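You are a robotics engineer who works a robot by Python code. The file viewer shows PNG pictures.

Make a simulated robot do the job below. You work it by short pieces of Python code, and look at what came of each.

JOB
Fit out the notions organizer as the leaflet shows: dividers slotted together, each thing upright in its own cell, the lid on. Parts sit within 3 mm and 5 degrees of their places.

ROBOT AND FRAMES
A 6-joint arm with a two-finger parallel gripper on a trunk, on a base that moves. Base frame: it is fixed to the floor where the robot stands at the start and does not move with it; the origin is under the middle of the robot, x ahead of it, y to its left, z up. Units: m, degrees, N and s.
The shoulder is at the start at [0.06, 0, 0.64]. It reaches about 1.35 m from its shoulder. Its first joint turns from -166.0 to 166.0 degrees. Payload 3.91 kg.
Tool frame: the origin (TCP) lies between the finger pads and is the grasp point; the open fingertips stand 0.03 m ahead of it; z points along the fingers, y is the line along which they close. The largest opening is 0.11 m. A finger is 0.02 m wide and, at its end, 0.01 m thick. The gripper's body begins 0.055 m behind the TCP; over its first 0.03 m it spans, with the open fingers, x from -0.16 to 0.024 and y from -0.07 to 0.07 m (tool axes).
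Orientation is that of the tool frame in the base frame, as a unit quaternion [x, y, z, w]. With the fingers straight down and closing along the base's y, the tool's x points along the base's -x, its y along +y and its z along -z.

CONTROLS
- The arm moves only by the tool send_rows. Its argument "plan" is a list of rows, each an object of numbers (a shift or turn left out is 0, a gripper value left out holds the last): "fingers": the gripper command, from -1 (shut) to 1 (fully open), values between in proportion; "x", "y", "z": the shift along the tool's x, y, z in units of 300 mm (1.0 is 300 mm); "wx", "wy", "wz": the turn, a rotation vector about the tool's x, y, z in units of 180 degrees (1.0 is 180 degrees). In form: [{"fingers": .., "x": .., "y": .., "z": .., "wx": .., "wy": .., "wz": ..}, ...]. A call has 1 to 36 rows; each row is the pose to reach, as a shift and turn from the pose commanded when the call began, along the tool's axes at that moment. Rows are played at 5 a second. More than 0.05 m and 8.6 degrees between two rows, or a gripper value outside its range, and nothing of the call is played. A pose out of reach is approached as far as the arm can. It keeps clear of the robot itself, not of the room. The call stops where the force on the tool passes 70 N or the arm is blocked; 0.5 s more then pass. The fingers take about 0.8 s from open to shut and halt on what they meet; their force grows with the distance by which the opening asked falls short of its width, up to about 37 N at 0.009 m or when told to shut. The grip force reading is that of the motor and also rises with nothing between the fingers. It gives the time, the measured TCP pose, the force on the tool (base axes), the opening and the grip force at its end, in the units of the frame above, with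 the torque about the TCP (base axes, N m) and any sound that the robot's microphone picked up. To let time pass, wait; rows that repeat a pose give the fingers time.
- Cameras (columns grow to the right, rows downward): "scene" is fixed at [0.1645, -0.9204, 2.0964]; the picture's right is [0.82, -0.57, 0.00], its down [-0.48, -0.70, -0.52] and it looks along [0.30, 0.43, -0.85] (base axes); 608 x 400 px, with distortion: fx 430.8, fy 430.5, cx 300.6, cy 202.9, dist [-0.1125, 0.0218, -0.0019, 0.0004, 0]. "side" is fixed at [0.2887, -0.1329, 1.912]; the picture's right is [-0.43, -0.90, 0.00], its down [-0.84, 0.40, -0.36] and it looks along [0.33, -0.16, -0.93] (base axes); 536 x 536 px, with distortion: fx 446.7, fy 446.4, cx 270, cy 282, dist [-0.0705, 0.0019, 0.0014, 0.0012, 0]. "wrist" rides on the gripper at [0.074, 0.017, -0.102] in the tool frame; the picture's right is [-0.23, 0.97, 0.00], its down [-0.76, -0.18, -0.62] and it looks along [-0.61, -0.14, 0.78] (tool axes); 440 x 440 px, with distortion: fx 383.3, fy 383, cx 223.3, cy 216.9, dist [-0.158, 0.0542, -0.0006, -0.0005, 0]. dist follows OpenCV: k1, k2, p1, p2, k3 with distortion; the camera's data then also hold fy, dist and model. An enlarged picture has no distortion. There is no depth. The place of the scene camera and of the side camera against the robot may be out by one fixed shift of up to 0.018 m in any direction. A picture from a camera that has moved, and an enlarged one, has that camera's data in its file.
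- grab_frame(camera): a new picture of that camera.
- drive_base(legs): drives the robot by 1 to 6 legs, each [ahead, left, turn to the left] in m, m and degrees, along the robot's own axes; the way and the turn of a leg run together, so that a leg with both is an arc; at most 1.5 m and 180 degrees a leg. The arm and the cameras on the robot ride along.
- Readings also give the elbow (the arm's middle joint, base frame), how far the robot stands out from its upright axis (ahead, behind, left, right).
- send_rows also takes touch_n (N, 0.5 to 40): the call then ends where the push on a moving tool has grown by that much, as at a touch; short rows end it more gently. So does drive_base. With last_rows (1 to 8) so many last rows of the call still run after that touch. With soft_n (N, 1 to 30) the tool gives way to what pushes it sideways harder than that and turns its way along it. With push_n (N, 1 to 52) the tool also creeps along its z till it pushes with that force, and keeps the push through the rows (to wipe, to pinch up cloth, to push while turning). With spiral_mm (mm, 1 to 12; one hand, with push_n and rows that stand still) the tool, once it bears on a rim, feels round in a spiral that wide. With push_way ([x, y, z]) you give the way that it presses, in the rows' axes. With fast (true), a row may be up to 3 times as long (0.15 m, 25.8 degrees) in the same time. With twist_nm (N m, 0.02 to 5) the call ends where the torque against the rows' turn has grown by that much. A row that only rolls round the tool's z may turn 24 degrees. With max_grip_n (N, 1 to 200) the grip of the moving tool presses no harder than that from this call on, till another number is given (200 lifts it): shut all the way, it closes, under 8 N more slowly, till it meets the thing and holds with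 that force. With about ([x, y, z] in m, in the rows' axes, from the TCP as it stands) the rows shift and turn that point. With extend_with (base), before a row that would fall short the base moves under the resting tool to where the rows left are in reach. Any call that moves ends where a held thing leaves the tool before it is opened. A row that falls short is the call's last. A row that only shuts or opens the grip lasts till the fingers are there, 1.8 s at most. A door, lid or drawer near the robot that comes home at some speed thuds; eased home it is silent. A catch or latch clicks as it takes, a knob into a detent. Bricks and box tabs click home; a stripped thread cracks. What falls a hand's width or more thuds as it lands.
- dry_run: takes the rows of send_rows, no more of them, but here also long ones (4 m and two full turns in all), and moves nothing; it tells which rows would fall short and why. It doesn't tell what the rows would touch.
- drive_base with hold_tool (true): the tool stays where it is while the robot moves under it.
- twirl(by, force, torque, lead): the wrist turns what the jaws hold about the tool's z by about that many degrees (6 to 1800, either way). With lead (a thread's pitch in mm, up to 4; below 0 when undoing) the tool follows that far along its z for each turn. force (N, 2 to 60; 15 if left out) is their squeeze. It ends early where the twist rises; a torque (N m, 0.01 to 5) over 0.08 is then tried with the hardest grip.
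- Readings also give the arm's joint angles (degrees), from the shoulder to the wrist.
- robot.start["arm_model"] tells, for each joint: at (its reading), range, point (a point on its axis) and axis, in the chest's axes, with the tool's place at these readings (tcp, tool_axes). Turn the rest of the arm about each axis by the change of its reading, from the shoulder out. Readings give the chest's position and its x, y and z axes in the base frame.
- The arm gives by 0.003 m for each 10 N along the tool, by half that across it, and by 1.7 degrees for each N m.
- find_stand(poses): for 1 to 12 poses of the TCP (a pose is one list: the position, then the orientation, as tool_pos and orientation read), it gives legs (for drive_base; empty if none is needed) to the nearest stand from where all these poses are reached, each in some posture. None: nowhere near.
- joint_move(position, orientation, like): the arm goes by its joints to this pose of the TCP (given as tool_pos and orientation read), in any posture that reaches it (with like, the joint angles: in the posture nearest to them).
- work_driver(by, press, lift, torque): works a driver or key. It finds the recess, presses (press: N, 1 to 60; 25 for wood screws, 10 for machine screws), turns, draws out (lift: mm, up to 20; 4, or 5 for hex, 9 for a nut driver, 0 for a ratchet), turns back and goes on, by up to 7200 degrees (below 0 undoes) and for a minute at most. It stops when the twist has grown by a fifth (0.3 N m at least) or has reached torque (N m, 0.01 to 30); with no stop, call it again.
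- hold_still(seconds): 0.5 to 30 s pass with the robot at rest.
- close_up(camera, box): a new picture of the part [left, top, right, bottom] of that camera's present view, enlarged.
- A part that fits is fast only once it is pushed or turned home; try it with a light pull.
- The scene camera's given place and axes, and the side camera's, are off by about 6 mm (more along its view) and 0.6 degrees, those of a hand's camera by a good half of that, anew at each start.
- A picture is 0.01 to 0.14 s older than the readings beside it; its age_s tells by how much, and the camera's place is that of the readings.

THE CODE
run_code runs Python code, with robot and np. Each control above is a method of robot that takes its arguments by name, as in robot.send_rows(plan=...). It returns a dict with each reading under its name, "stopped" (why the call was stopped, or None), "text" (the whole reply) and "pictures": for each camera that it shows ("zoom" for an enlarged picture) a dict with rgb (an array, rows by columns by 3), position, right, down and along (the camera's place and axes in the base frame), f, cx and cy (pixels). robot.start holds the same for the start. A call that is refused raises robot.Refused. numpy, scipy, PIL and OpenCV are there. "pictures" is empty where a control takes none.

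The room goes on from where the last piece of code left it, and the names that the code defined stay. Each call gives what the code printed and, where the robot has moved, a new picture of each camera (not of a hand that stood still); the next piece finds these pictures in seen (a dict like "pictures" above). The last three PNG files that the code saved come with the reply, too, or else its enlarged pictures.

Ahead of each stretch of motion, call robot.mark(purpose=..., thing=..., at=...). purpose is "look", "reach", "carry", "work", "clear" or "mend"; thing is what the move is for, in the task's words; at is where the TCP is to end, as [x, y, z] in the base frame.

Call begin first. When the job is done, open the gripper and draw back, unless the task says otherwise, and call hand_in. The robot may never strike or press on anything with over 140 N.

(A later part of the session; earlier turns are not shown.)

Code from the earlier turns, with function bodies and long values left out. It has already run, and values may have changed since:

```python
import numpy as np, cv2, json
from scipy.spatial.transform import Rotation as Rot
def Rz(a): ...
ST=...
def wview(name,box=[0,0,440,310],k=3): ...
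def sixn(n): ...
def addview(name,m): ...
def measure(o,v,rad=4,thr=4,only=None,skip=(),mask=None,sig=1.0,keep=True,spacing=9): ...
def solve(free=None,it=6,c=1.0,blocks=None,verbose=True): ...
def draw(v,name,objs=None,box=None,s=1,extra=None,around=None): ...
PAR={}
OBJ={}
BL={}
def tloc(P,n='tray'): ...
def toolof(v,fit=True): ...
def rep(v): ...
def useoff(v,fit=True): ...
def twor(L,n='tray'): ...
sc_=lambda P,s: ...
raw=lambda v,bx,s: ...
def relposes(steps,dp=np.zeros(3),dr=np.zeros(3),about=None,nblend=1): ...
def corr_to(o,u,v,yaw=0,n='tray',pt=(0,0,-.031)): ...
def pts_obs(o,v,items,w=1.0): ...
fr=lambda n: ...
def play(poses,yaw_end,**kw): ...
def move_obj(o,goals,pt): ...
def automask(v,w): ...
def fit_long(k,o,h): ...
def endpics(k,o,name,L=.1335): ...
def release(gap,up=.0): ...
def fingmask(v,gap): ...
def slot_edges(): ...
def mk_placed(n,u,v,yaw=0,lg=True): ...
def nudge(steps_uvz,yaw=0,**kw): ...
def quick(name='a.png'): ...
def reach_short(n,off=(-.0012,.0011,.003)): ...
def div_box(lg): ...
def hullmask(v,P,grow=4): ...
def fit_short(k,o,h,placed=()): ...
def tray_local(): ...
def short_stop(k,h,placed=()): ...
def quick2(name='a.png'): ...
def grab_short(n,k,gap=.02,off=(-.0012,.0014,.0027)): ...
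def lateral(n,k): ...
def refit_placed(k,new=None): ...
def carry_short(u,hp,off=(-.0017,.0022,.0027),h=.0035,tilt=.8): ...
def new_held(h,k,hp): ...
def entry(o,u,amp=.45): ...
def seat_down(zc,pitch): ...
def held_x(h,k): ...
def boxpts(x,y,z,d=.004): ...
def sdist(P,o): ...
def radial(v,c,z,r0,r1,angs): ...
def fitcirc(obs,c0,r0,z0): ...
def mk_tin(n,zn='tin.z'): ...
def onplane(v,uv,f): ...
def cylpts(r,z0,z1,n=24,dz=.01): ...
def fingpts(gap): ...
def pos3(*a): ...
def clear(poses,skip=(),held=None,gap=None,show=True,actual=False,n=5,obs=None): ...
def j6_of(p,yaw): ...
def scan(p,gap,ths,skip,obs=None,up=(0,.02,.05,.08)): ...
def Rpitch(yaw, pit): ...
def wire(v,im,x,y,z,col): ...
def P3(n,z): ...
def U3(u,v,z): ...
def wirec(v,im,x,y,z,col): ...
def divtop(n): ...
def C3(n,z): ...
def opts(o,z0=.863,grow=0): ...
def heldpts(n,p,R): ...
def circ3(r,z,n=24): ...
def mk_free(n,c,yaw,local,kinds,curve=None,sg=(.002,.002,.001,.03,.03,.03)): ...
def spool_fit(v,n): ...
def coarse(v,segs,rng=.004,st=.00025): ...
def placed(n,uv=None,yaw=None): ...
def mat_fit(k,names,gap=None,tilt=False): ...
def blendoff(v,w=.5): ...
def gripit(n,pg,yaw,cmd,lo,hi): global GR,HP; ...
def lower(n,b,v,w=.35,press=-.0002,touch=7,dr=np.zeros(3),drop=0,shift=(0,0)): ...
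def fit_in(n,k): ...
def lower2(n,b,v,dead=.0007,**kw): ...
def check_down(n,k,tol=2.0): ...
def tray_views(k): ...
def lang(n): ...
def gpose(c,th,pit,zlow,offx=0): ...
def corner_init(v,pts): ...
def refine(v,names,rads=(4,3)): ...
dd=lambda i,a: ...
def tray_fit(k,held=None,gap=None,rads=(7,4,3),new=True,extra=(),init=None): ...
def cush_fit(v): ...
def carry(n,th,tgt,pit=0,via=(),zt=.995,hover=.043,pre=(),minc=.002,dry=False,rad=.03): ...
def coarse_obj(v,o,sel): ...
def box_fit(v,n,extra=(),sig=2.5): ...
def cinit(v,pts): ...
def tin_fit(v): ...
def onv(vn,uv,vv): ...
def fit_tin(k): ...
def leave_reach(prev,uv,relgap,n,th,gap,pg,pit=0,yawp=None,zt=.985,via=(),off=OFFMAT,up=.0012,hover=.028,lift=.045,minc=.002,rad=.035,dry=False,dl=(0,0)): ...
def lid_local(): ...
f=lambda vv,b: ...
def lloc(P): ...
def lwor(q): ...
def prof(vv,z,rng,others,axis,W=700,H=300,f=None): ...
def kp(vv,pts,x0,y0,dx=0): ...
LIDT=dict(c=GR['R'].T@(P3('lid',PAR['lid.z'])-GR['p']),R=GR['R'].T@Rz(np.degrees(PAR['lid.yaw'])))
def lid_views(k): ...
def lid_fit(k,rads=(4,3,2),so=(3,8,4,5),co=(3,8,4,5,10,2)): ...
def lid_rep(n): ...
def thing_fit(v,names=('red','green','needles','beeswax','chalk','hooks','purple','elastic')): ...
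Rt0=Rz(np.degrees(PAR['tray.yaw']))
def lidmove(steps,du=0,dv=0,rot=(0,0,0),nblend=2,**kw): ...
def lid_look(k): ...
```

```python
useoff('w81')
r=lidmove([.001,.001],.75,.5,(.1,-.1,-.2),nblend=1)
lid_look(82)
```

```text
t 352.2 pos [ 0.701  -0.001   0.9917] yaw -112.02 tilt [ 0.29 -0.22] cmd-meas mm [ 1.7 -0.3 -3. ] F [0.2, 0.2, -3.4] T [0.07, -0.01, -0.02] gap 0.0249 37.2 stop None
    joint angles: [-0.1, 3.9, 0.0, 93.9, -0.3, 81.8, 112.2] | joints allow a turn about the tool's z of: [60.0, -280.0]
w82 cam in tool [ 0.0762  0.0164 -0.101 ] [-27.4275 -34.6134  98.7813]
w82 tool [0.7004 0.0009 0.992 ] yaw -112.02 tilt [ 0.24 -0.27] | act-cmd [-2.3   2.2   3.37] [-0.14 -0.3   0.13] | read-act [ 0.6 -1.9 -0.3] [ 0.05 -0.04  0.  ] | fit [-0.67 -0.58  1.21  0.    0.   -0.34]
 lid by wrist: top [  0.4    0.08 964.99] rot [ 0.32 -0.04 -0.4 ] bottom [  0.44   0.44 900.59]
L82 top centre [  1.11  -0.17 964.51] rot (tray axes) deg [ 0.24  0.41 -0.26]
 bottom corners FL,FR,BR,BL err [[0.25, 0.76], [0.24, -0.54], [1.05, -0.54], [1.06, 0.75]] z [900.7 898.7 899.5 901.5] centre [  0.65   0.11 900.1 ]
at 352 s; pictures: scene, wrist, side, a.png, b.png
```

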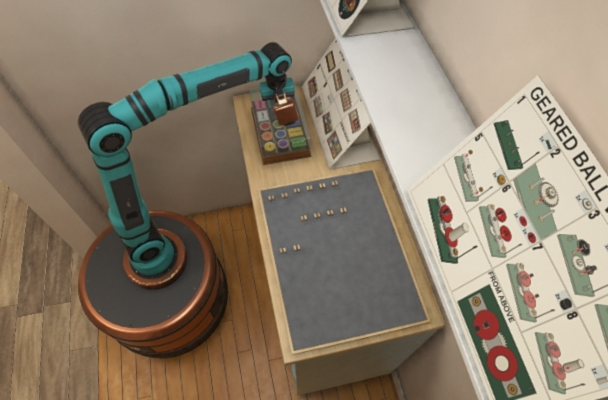

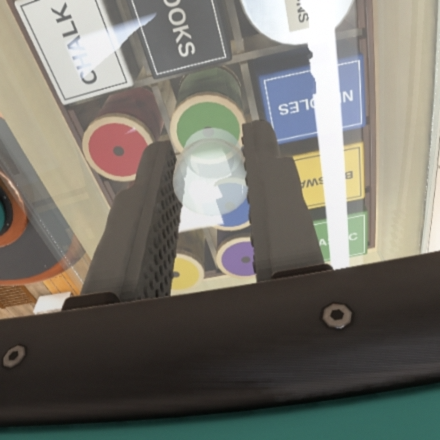

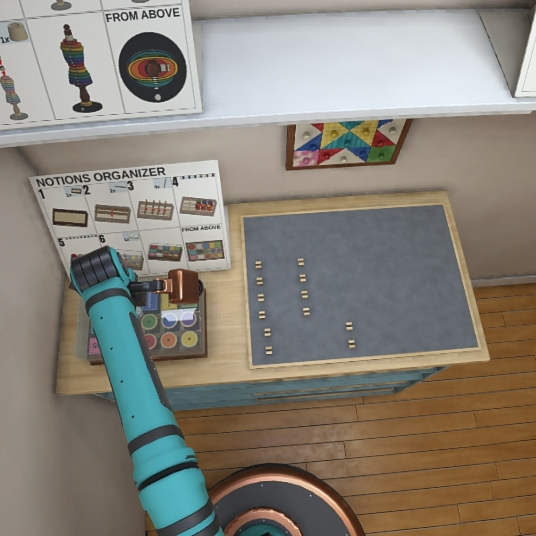

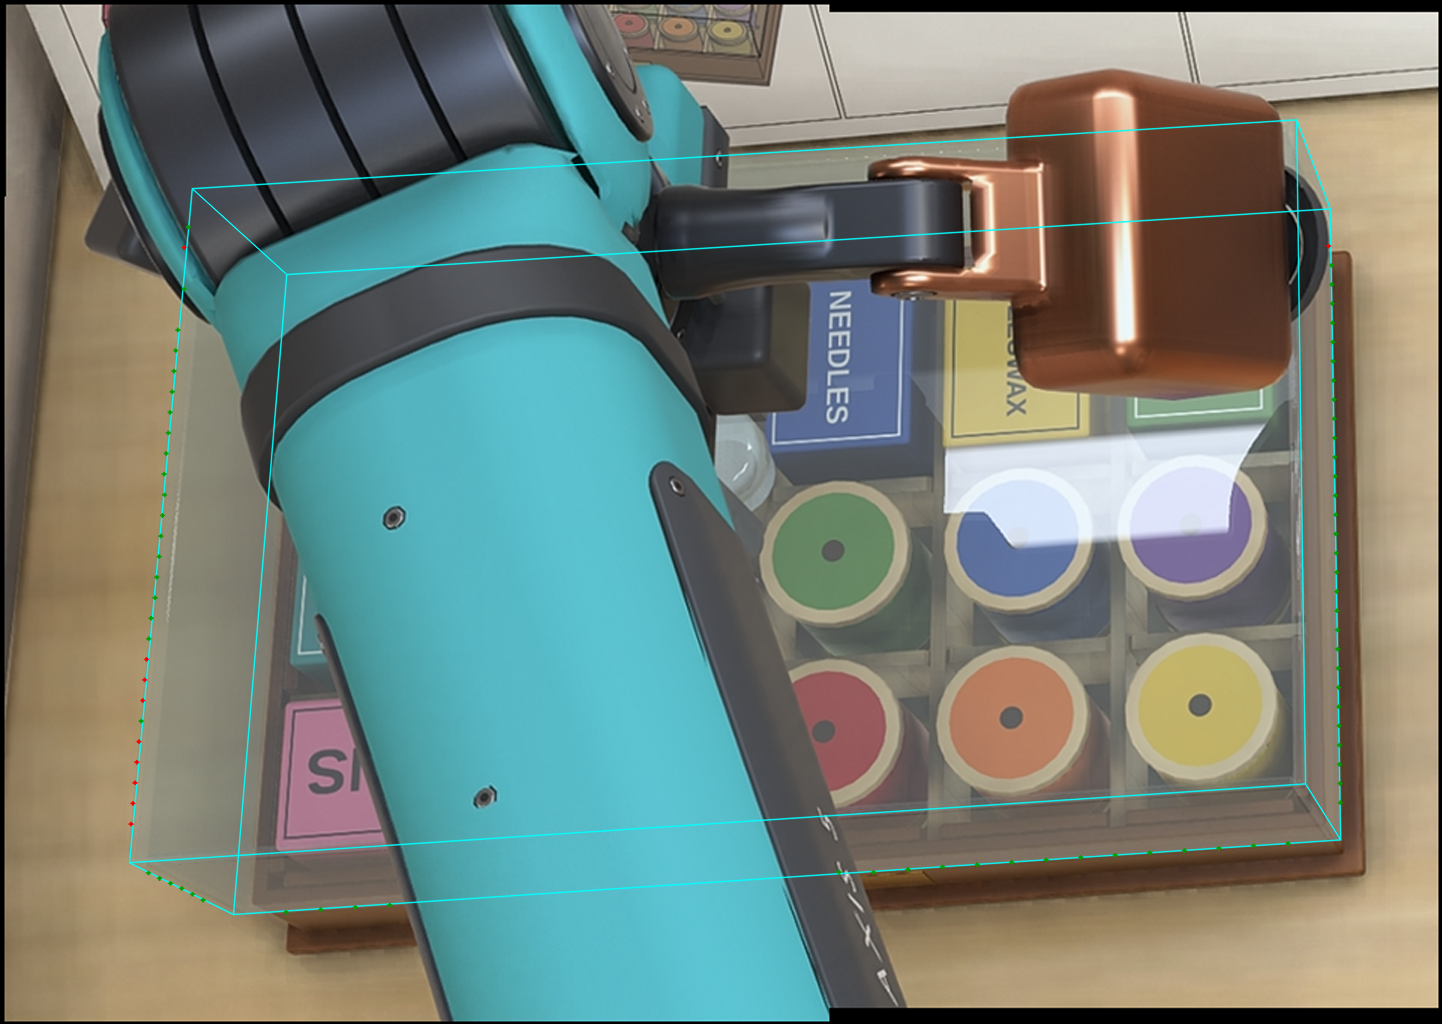

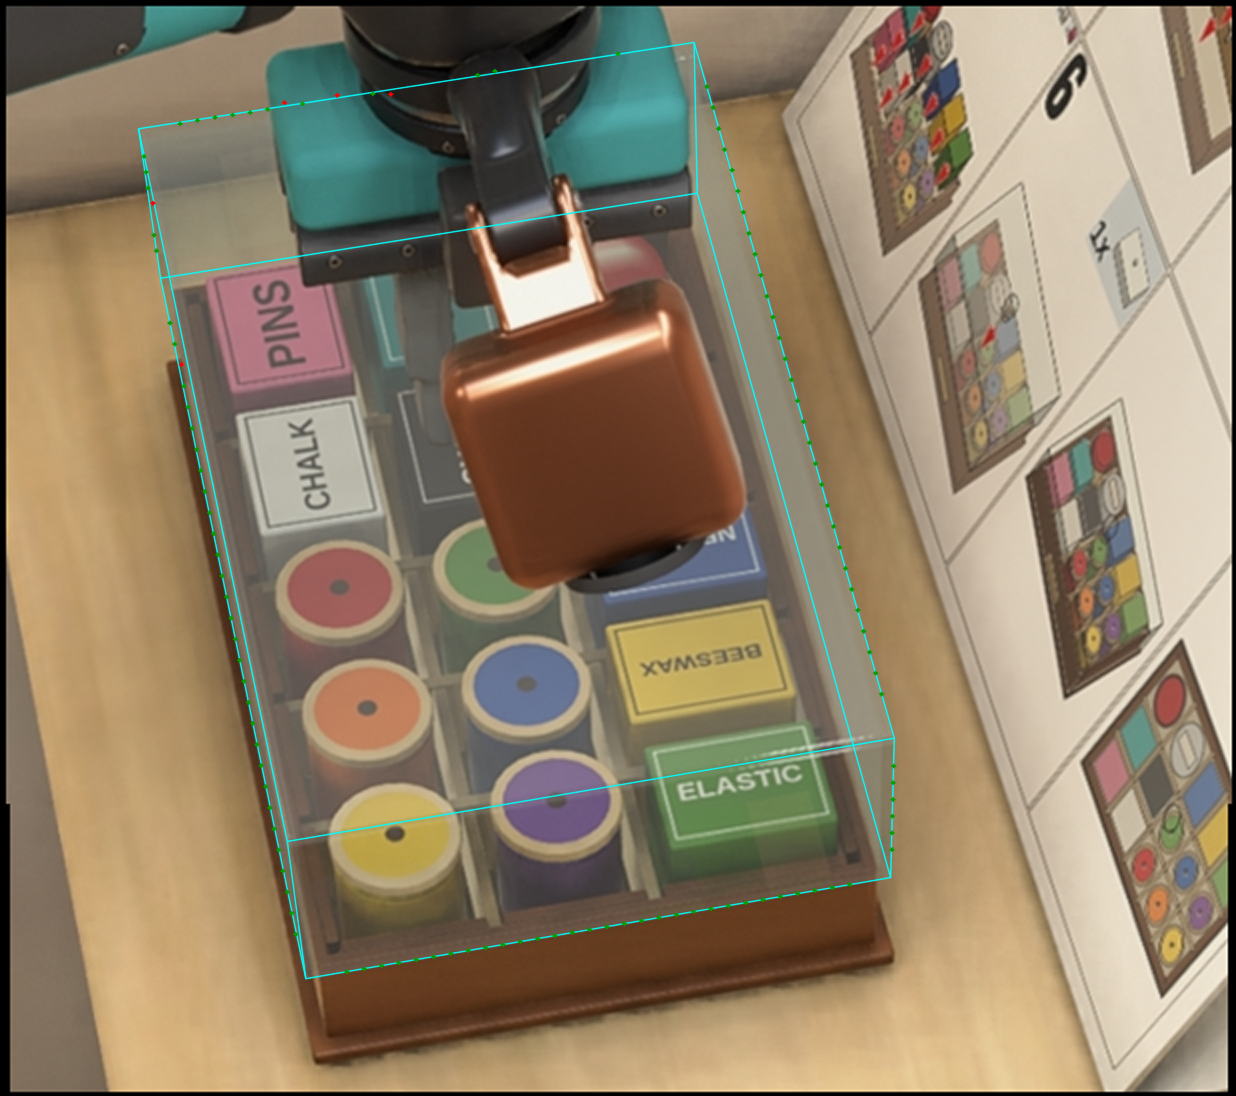

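```python
useoff('w82')
r=lidmove([.001,.0015,.0015,.002,.003,.004,.005,.005,.005,.004,.003,.002,.002],-.3,-.15,(-.05,0,.12),nblend=1,touch_n=5)
print(r['text'])
lid_look(83)
```

```text
t 355.6 pos [0.6981 0.0007 0.9556] yaw -112.02 tilt [ 0.1  -0.35] cmd-meas mm [ 4.6 -1.7 -3.4] F [0.7, 0.9, -2.5] T [0.05, 0.12, -0.01] gap 0.0249 37.3 stop stopped in row 13: the force on the tool changed by as much as was asked; the commanded pose now lies on the row's line, as far along as the tool got
    joint angles: [-0.2, 4.2, 0.0, 97.3, -0.3, 78.2, 112.3] | joints allow a turn about the tool's z of: [60.0, -280.0] | stopped in row 13: the force on the tool changed by as much as was asked; the commanded pose now lies on the row's line, as far along as the tool got
time_s: 355.6
tool_pos: [0.6981, 0.0007, 0.9556]
orientation: [0.829, 0.559, -0.001, 0.003]
contact_force: [0.7, 0.9, -2.5]
ft_torque: [0.05, 0.12, -0.01]
finger_gap: 0.0249
grasp_force: 37.3
joint angles: [-0.2, 4.2, 0.0, 97.3, -0.3, 78.2, 112.3]
elbow: [0.1514, 0.0001, 1.2264]
joints allow a turn about the tool's z of: [60.0, -280.0]
robot x, y, heading: [0.0021, -0.0015, -0.4]
stands out: [0.767, 0.305, 0.305, 0.305]
chest position: [0.0618, -0.0011, 0.6392]
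chest axes: [[1.0, 0.0, -0.0036], [0.0, 1.0, 0.0], [0.0036, 0.0, 1.0]]
stopped in row 13: the force on the tool changed by as much as was asked; the commanded pose now lies on the row's line, as far along as the tool got
w83 cam in tool [ 0.0765  0.0196 -0.1008] [-27.3903 -34.5504  98.6986]
w83 tool [0.7009 0.0032 0.9554] yaw -111.89 tilt [ 0.06 -0.34] | act-cmd [-1.79  4.23  3.14] [-0.22 -0.17  0.14] | read-act [-2.8 -2.5  0.2] [-0.01 -0.03 -0.13] | fit [-0.44  0.97  0.96  0.    0.    0.32]
 lid by wrist: top [ -1.91  -0.32 928.34] rot [ 0.18 -0.17 -0.27] bottom [ -1.72  -0.11 863.94]
L83 top centre [  1.98  -0.23 928.97] rot (tray axes) deg [-1.07  1.53 -0.01]
 bottom corners FL,FR,BR,BL err [[0.33, -1.37], [0.23, -1.47], [0.2, -1.5], [0.3, -1.4]] z [870.  862.4 859.2 866.7] centre [  0.26  -1.44 864.58]
at 356 s; pictures: scene, wrist, side, a.png, b.png
```

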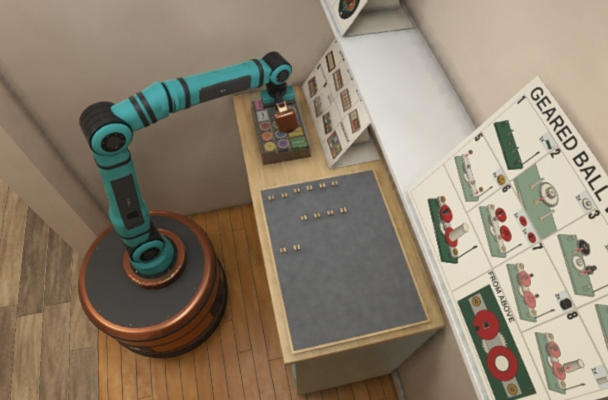

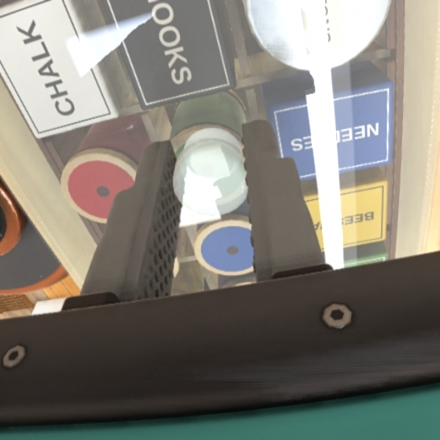

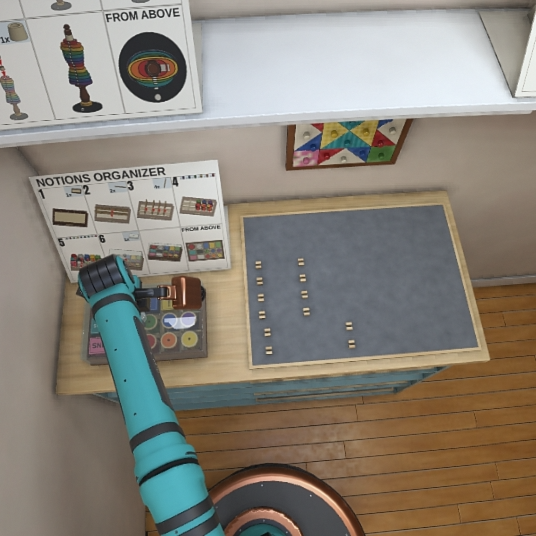

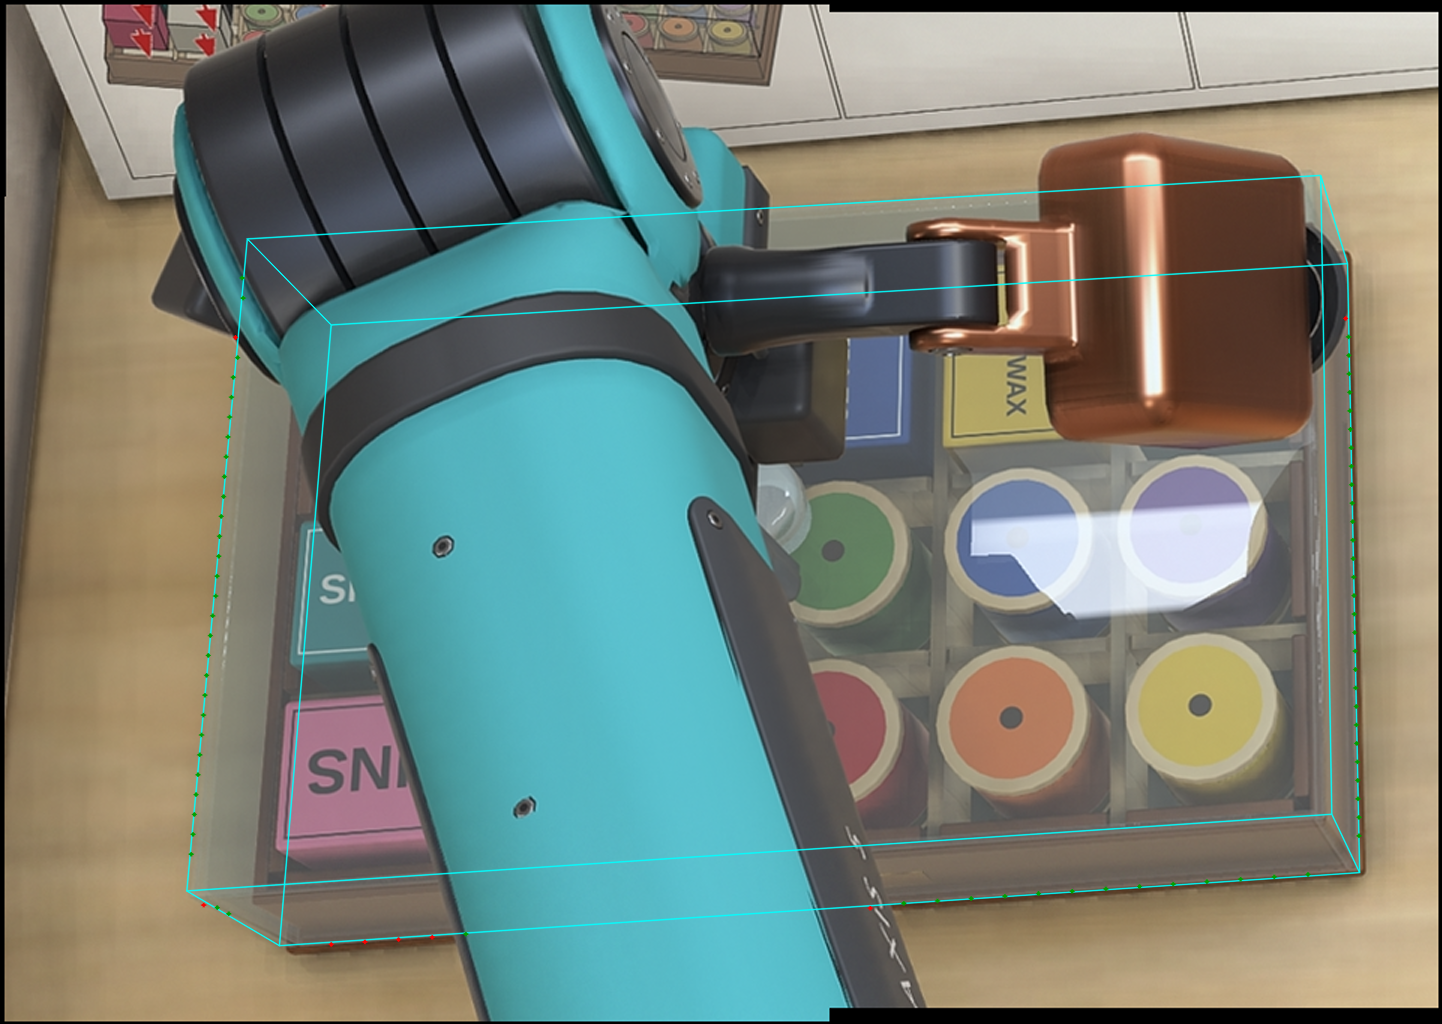

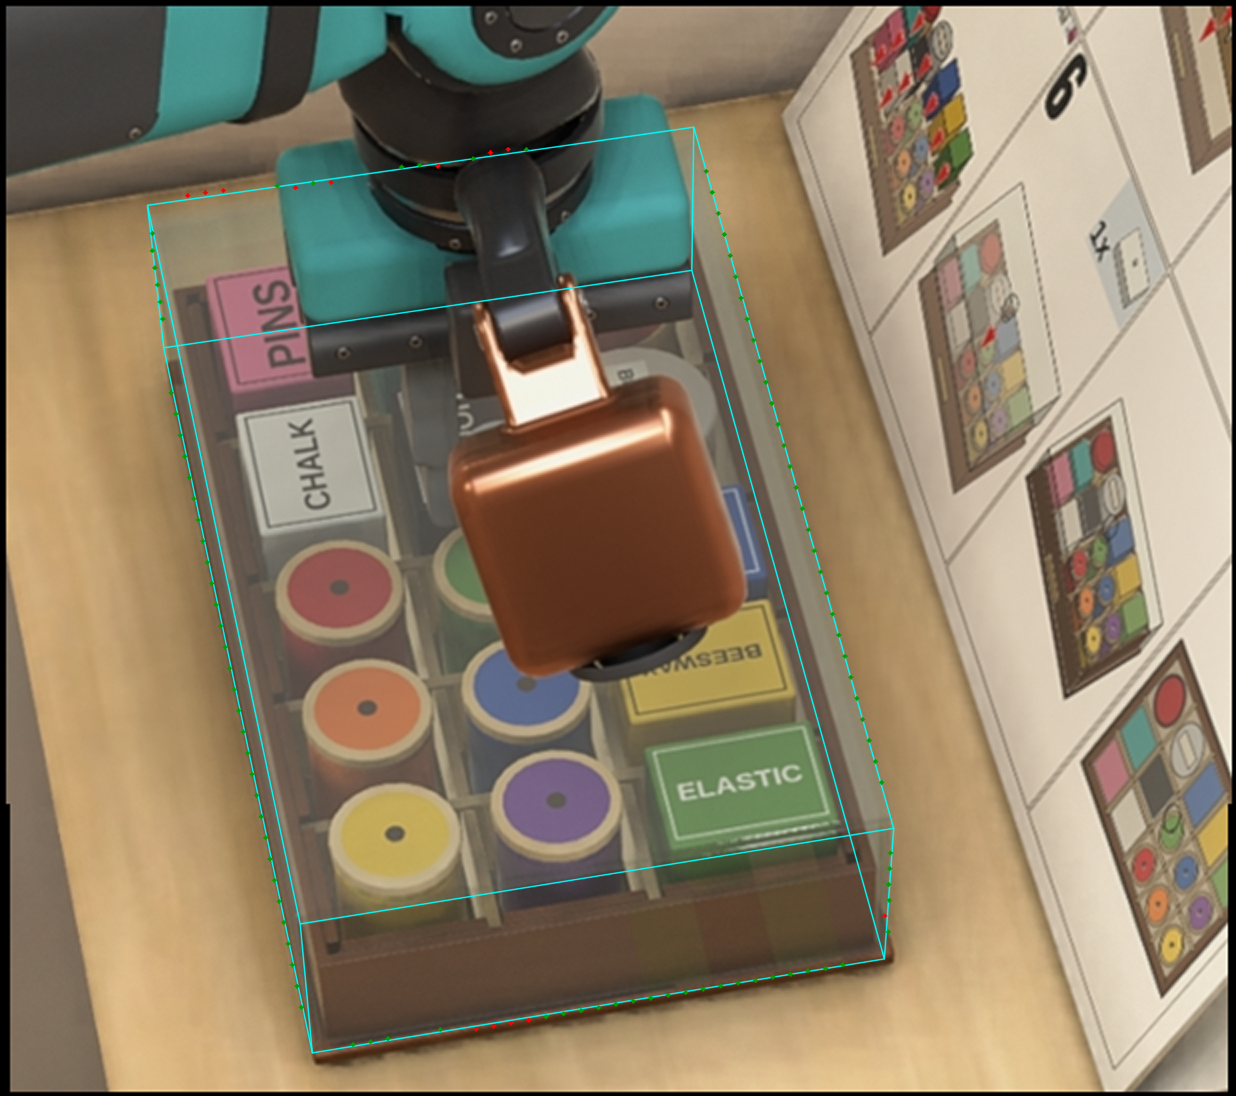

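```python
k=83
for key in [key for key in BL if key[0]=='L83']: BL.pop(key)
for key in sixn('L83f'): PAR[key]=0
lid_fit(83,rads=(2.5,2),so=(3,8,2),co=(10,2,8))
draw('s83','a.png',objs=['L83'],s=1.5); draw('c83','b.png',objs=['L83'],s=2)
draw('w83','c.png',objs=['red','green','needles','beeswax','chalk','hooks','purple','elastic','L83'])
```

```text
L83 top centre [  0.12  -0.34 929.02] rot (tray axes) deg [-0.3   1.14 -0.09]
 bottom corners FL,FR,BR,BL err [[-1.27, -0.44], [-1.33, -0.91], [-1.05, -0.92], [-1.0, -0.44]] z [867.9 862.3 861.3 867. ] centre [ -1.16  -0.68 864.62]
at 356 s; pictures: a.png, b.png, c.png
```

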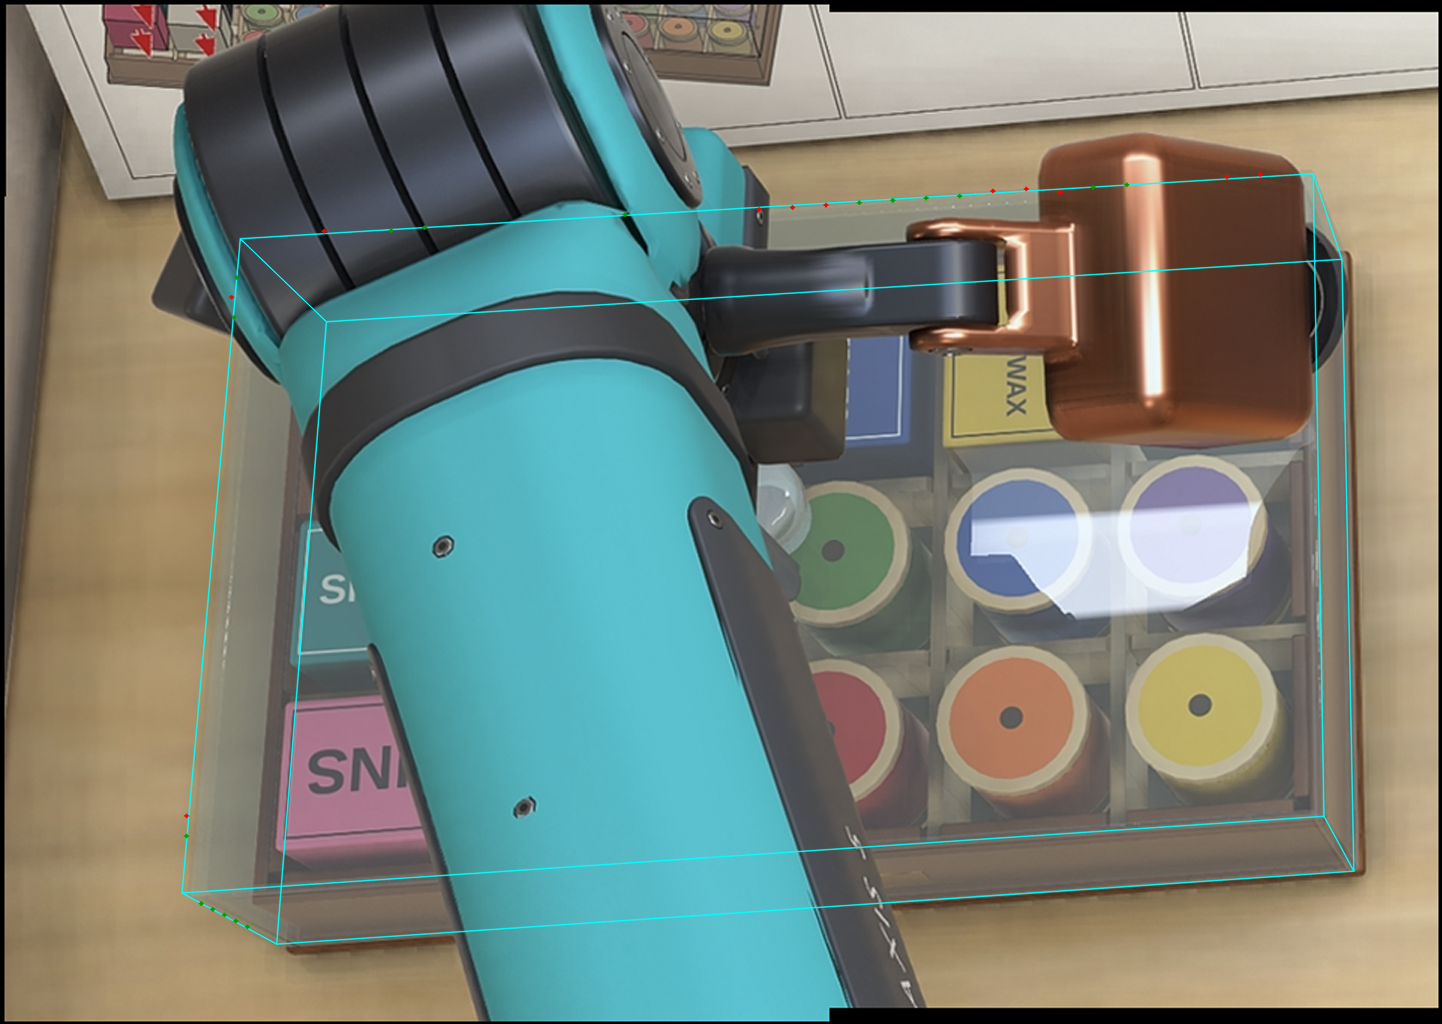

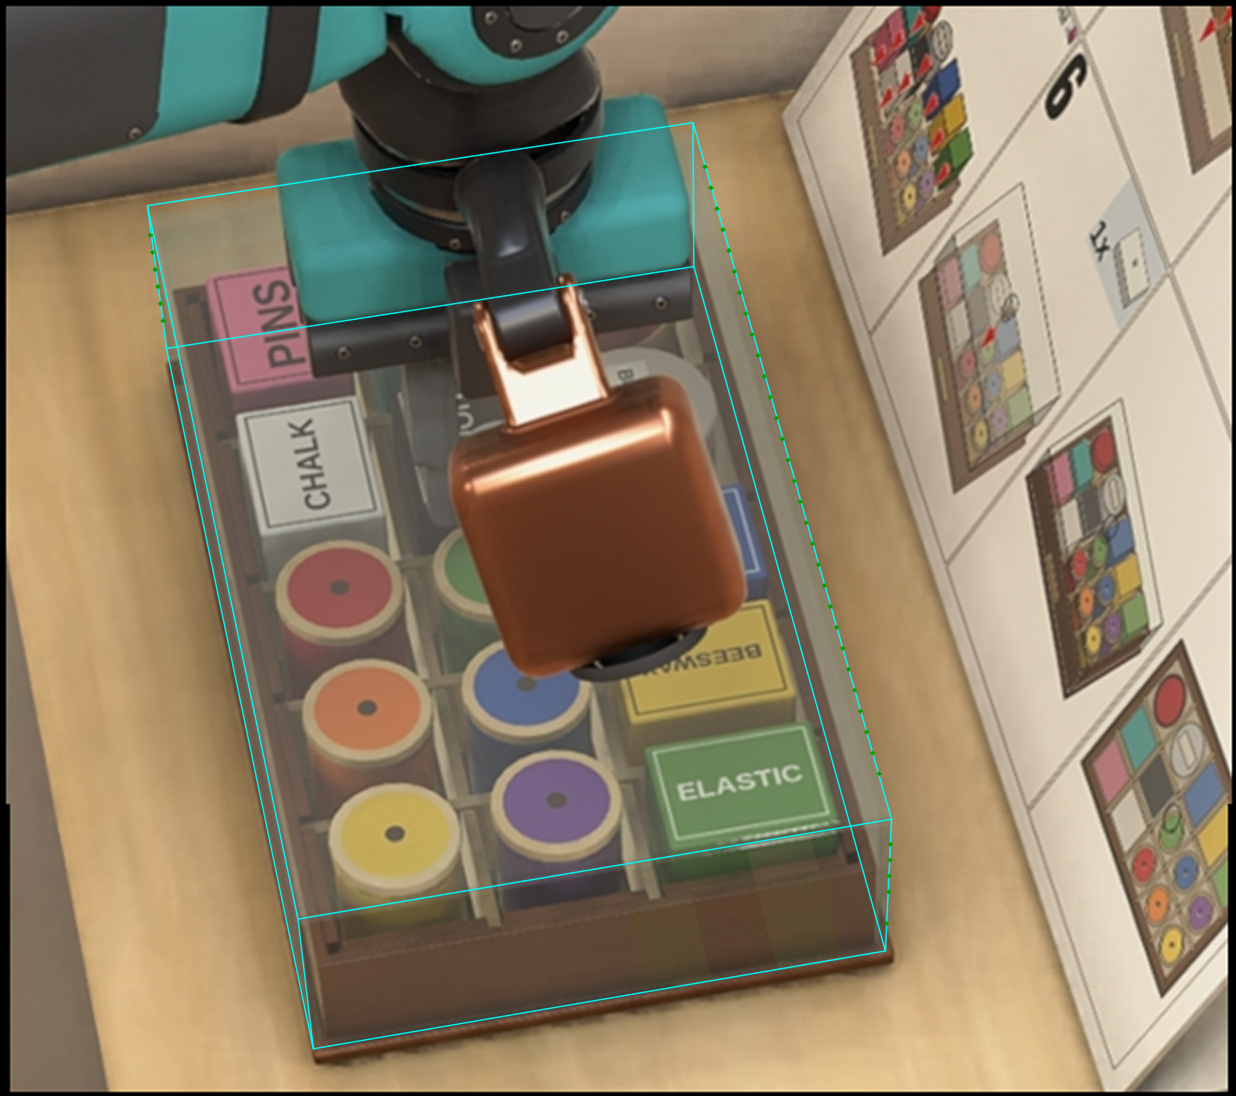

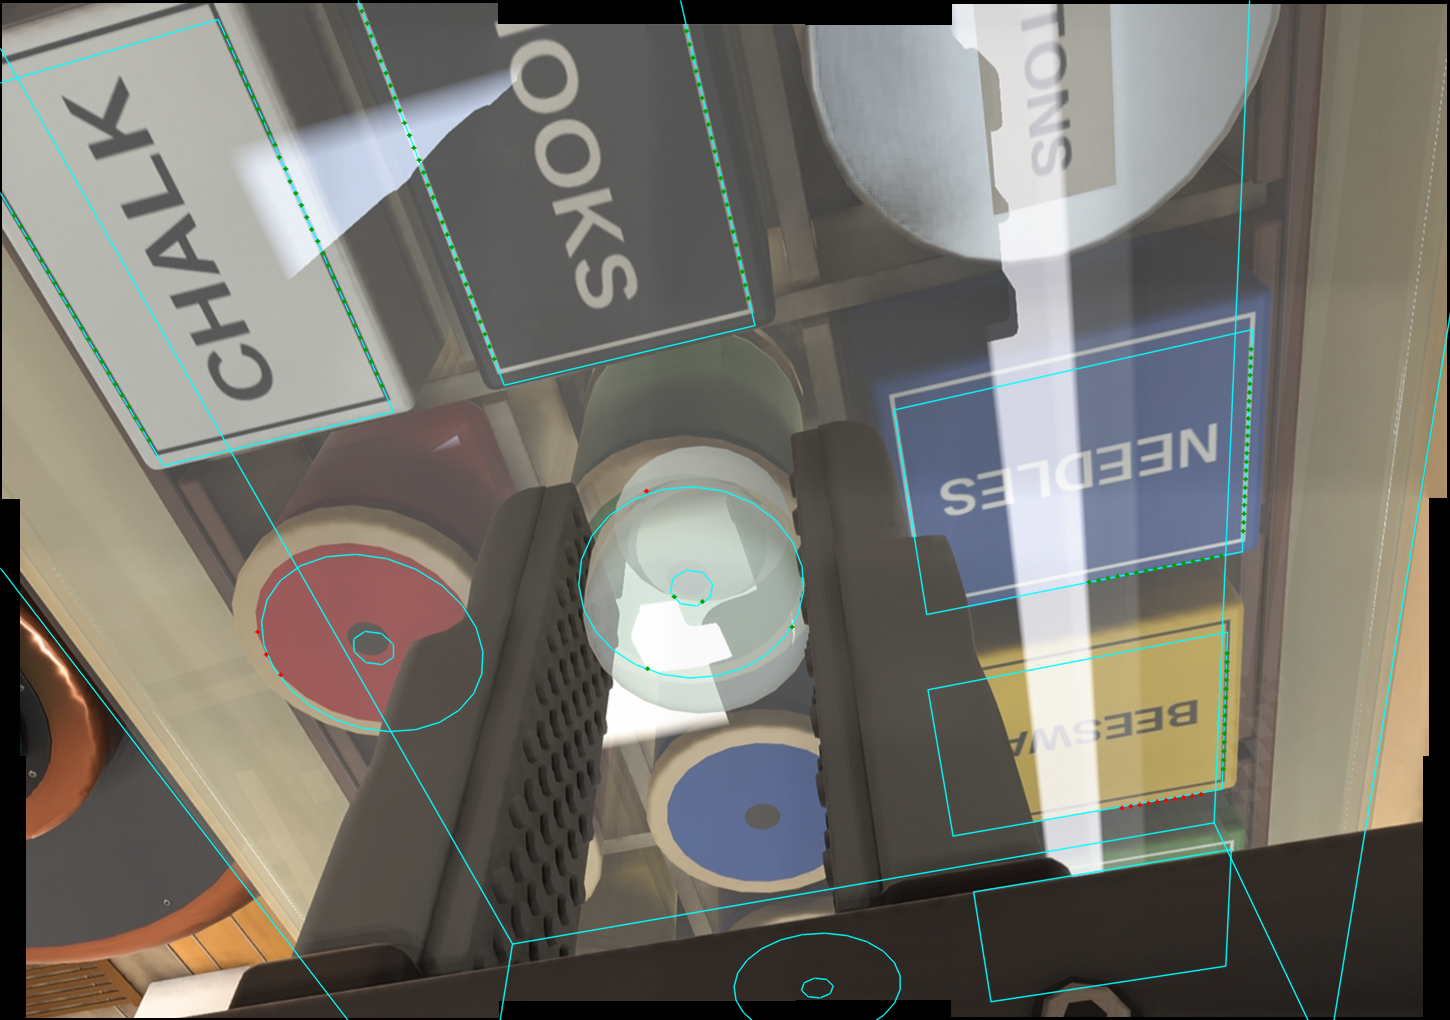

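```python
v='w83'
for key in [key for key in BL if key[1]==v or key[0]=='L83']: BL.pop(key)
d=Rt0@np.array([.0023,0,0]); PAR[v+'_0']+=d[0]; PAR[v+'_1']+=d[1]
names=('red','blue','needles','beeswax','chalk','hooks')
for rad in(5,4,3):
    for n_ in names: measure(n_,v,rad=rad,thr=3)
    solve(free=[v+'_%d'%j for j in(0,1,2,3,4,5)],verbose=False)
rep(v); p,R=toolof(v); c=p+R@LIDT['c']; Rl=R@LIDT['R']
print(' lid by wrist: top',(tloc(c)*1e3).round(2),'rot',Rot.from_matrix(Rt0.T@Rl).as_rotvec(degrees=True).round(2))
mk_free('L83b',c,np.degrees(PAR['tray.yaw']),lid_local(),OBJ['lid']['kinds'],sg=(.002,.002,.001,.005,.005,.005))
for rad in (2.5,2):
    measure('L83b','s83',rad=rad,thr=.8,only=[3,8]); measure('L83b','c83',rad=rad,thr=.8,only=[10,2,8])
    solve(free=sixn('L83bf'),verbose=False)
lid_rep('L83b')
draw('s83','a.png',objs=['L83b'],s=1.5); draw('c83','b.png',objs=['L83b'],s=2)
draw('w83','c.png',objs=list(names)+['L83b'])
```

```text
w83 tool [0.7002 0.0014 0.9555] yaw -111.93 tilt [ 0.11 -0.25] | act-cmd [-2.49  2.41  3.24] [-0.14 -0.21  0.09] | read-act [-2.1 -0.7  0.1] [-0.1   0.01 -0.08] | fit [-1.17 -1.03  1.19  1.5  -0.77 -0.44]
 lid by wrist: top [ -0.01  -0.3  928.44] rot [ 0.19 -0.07 -0.32]
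L83b top centre [  0.91  -0.63 929.71] rot (tray axes) deg [ 0.05  0.18 -0.16]
 bottom corners FL,FR,BR,BL err [[0.46, -0.17], [0.46, -0.97], [0.95, -0.97], [0.95, -0.17]] z [865.7 864.8 864.9 865.8] centre [  0.71  -0.57 865.29]
at 356 s; pictures: a.png, b.png, c.png
```

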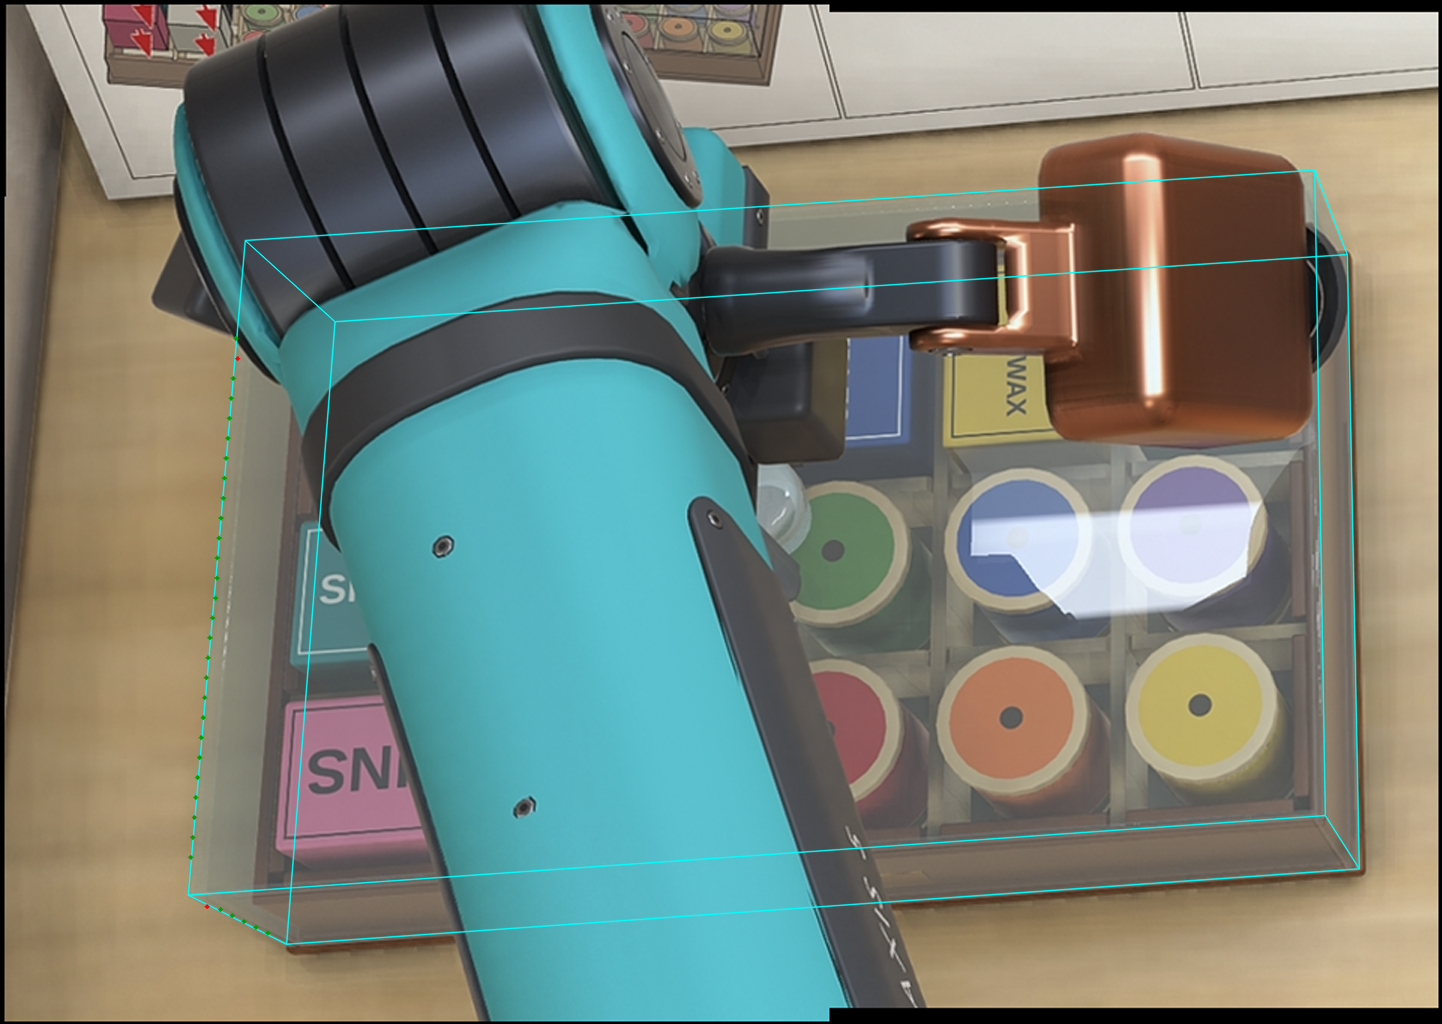

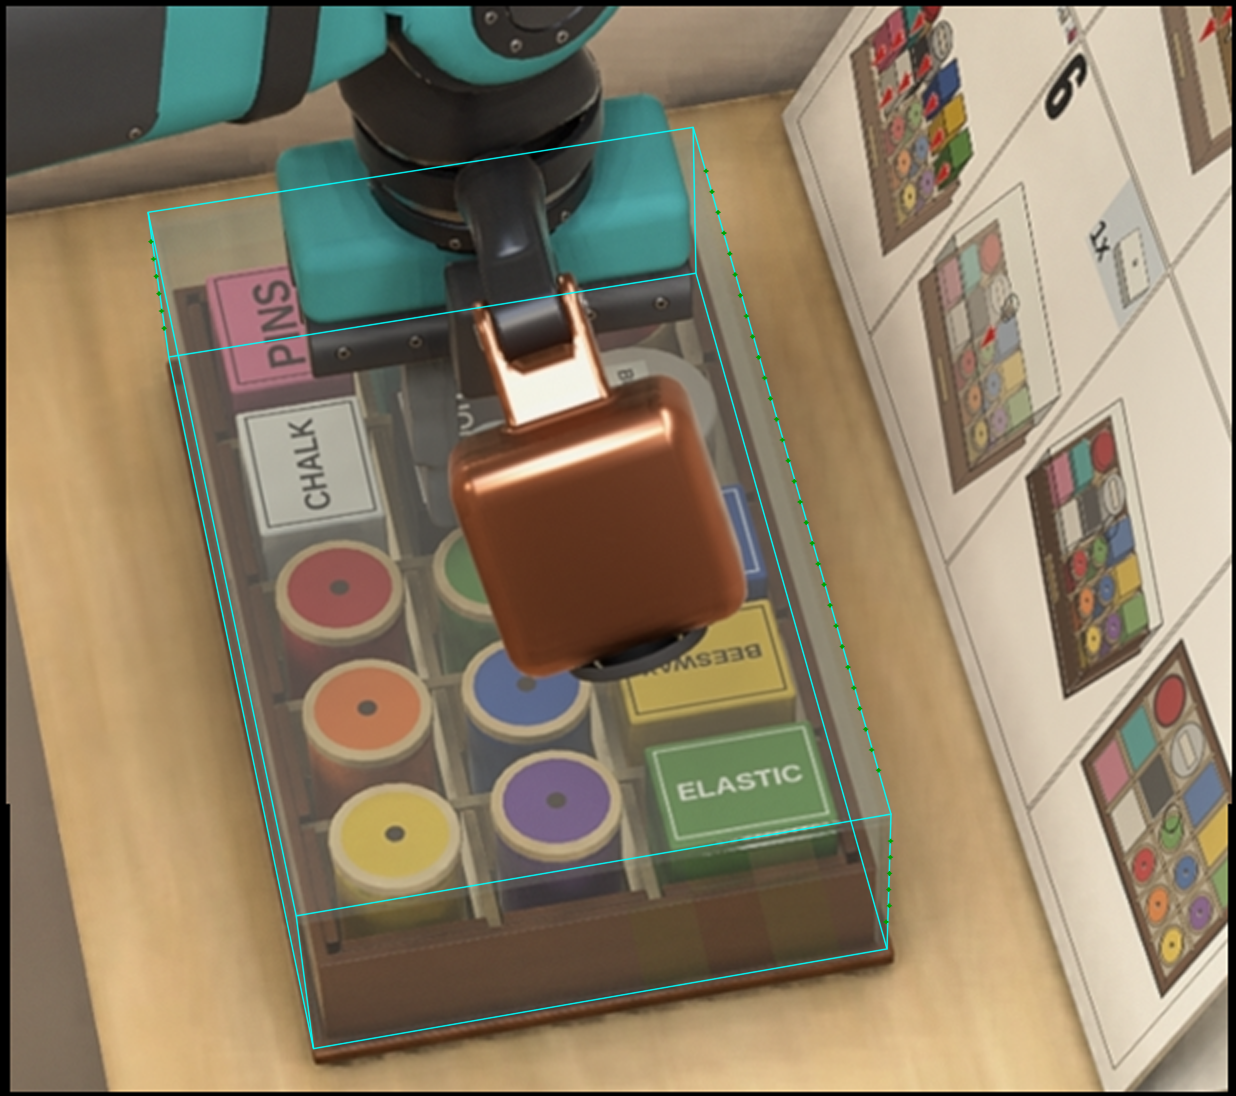

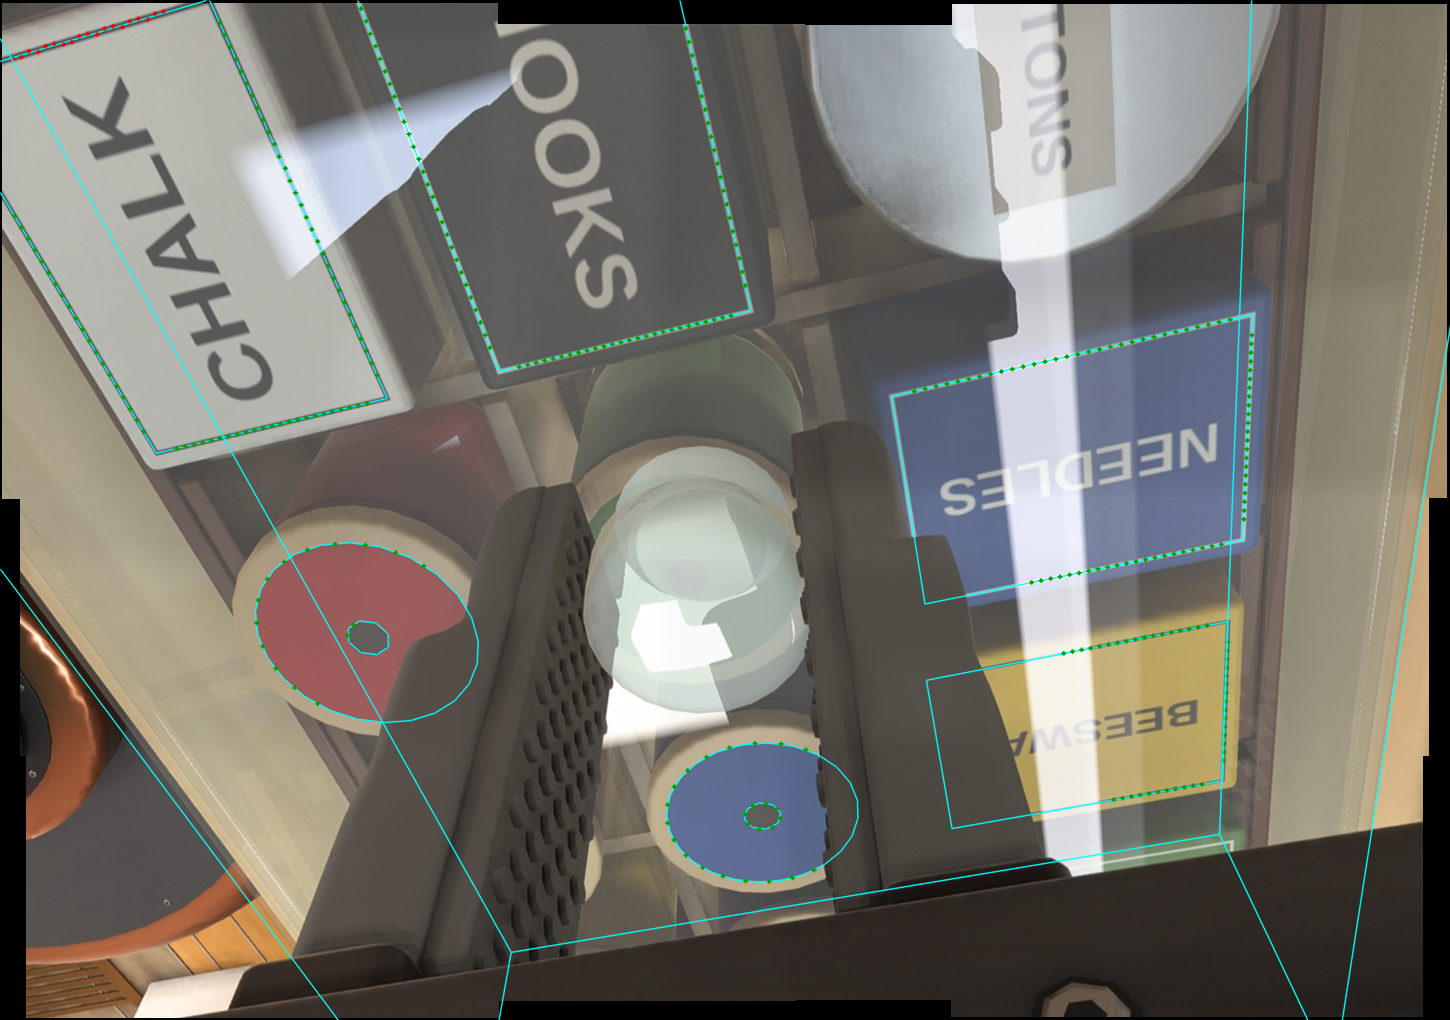

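```python
useoff('w83')
robot.mark(purpose='work',thing='lid',at=[float(x) for x in U3(0,0,.954)])
r=play([(ST['p'].copy(),ST['R'].copy(),None)]*5,ST['yaw'],push_n=15)
print(r['text'])
```

```text
t 356.7 pos [0.6981 0.0006 0.9556] yaw -112.02 tilt [ 0.13 -0.19] cmd-meas mm [ 4.6 -1.6 -3.4] F [2.3, 0.1, 12.9] T [0.07, 0.14, 0.12] gap 0.0249 37.1 stop None
    mean force: [0.89, 0.57, 7.72] | joint angles: [-0.1, 4.3, 0.0, 97.3, -0.3, 78.1, 112.2] | joints allow a turn about the tool's z of: [60.0, -280.0]
time_s: 356.7
tool_pos: [0.6981, 0.0006, 0.9556]
orientation: [0.829, 0.559, 0.0, 0.002]
contact_force: [2.3, 0.1, 12.9]
mean force: [0.89, 0.57, 7.72]
ft_torque: [0.07, 0.14, 0.12]
finger_gap: 0.0249
grasp_force: 37.1
joint angles: [-0.1, 4.3, 0.0, 97.3, -0.3, 78.1, 112.2]
elbow: [0.1511, 0.0009, 1.2291]
joints allow a turn about the tool's z of: [60.0, -280.0]
robot x, y, heading: [0.0021, -0.0015, -0.4]
stands out: [0.767, 0.305, 0.305, 0.305]
chest position: [0.0613, -0.001, 0.6392]
chest axes: [[1.0, 0.0, -0.0028], [0.0, 1.0, -0.0001], [0.0028, 0.0001, 1.0]]
at 357 s; pictures: scene, wrist, side
```

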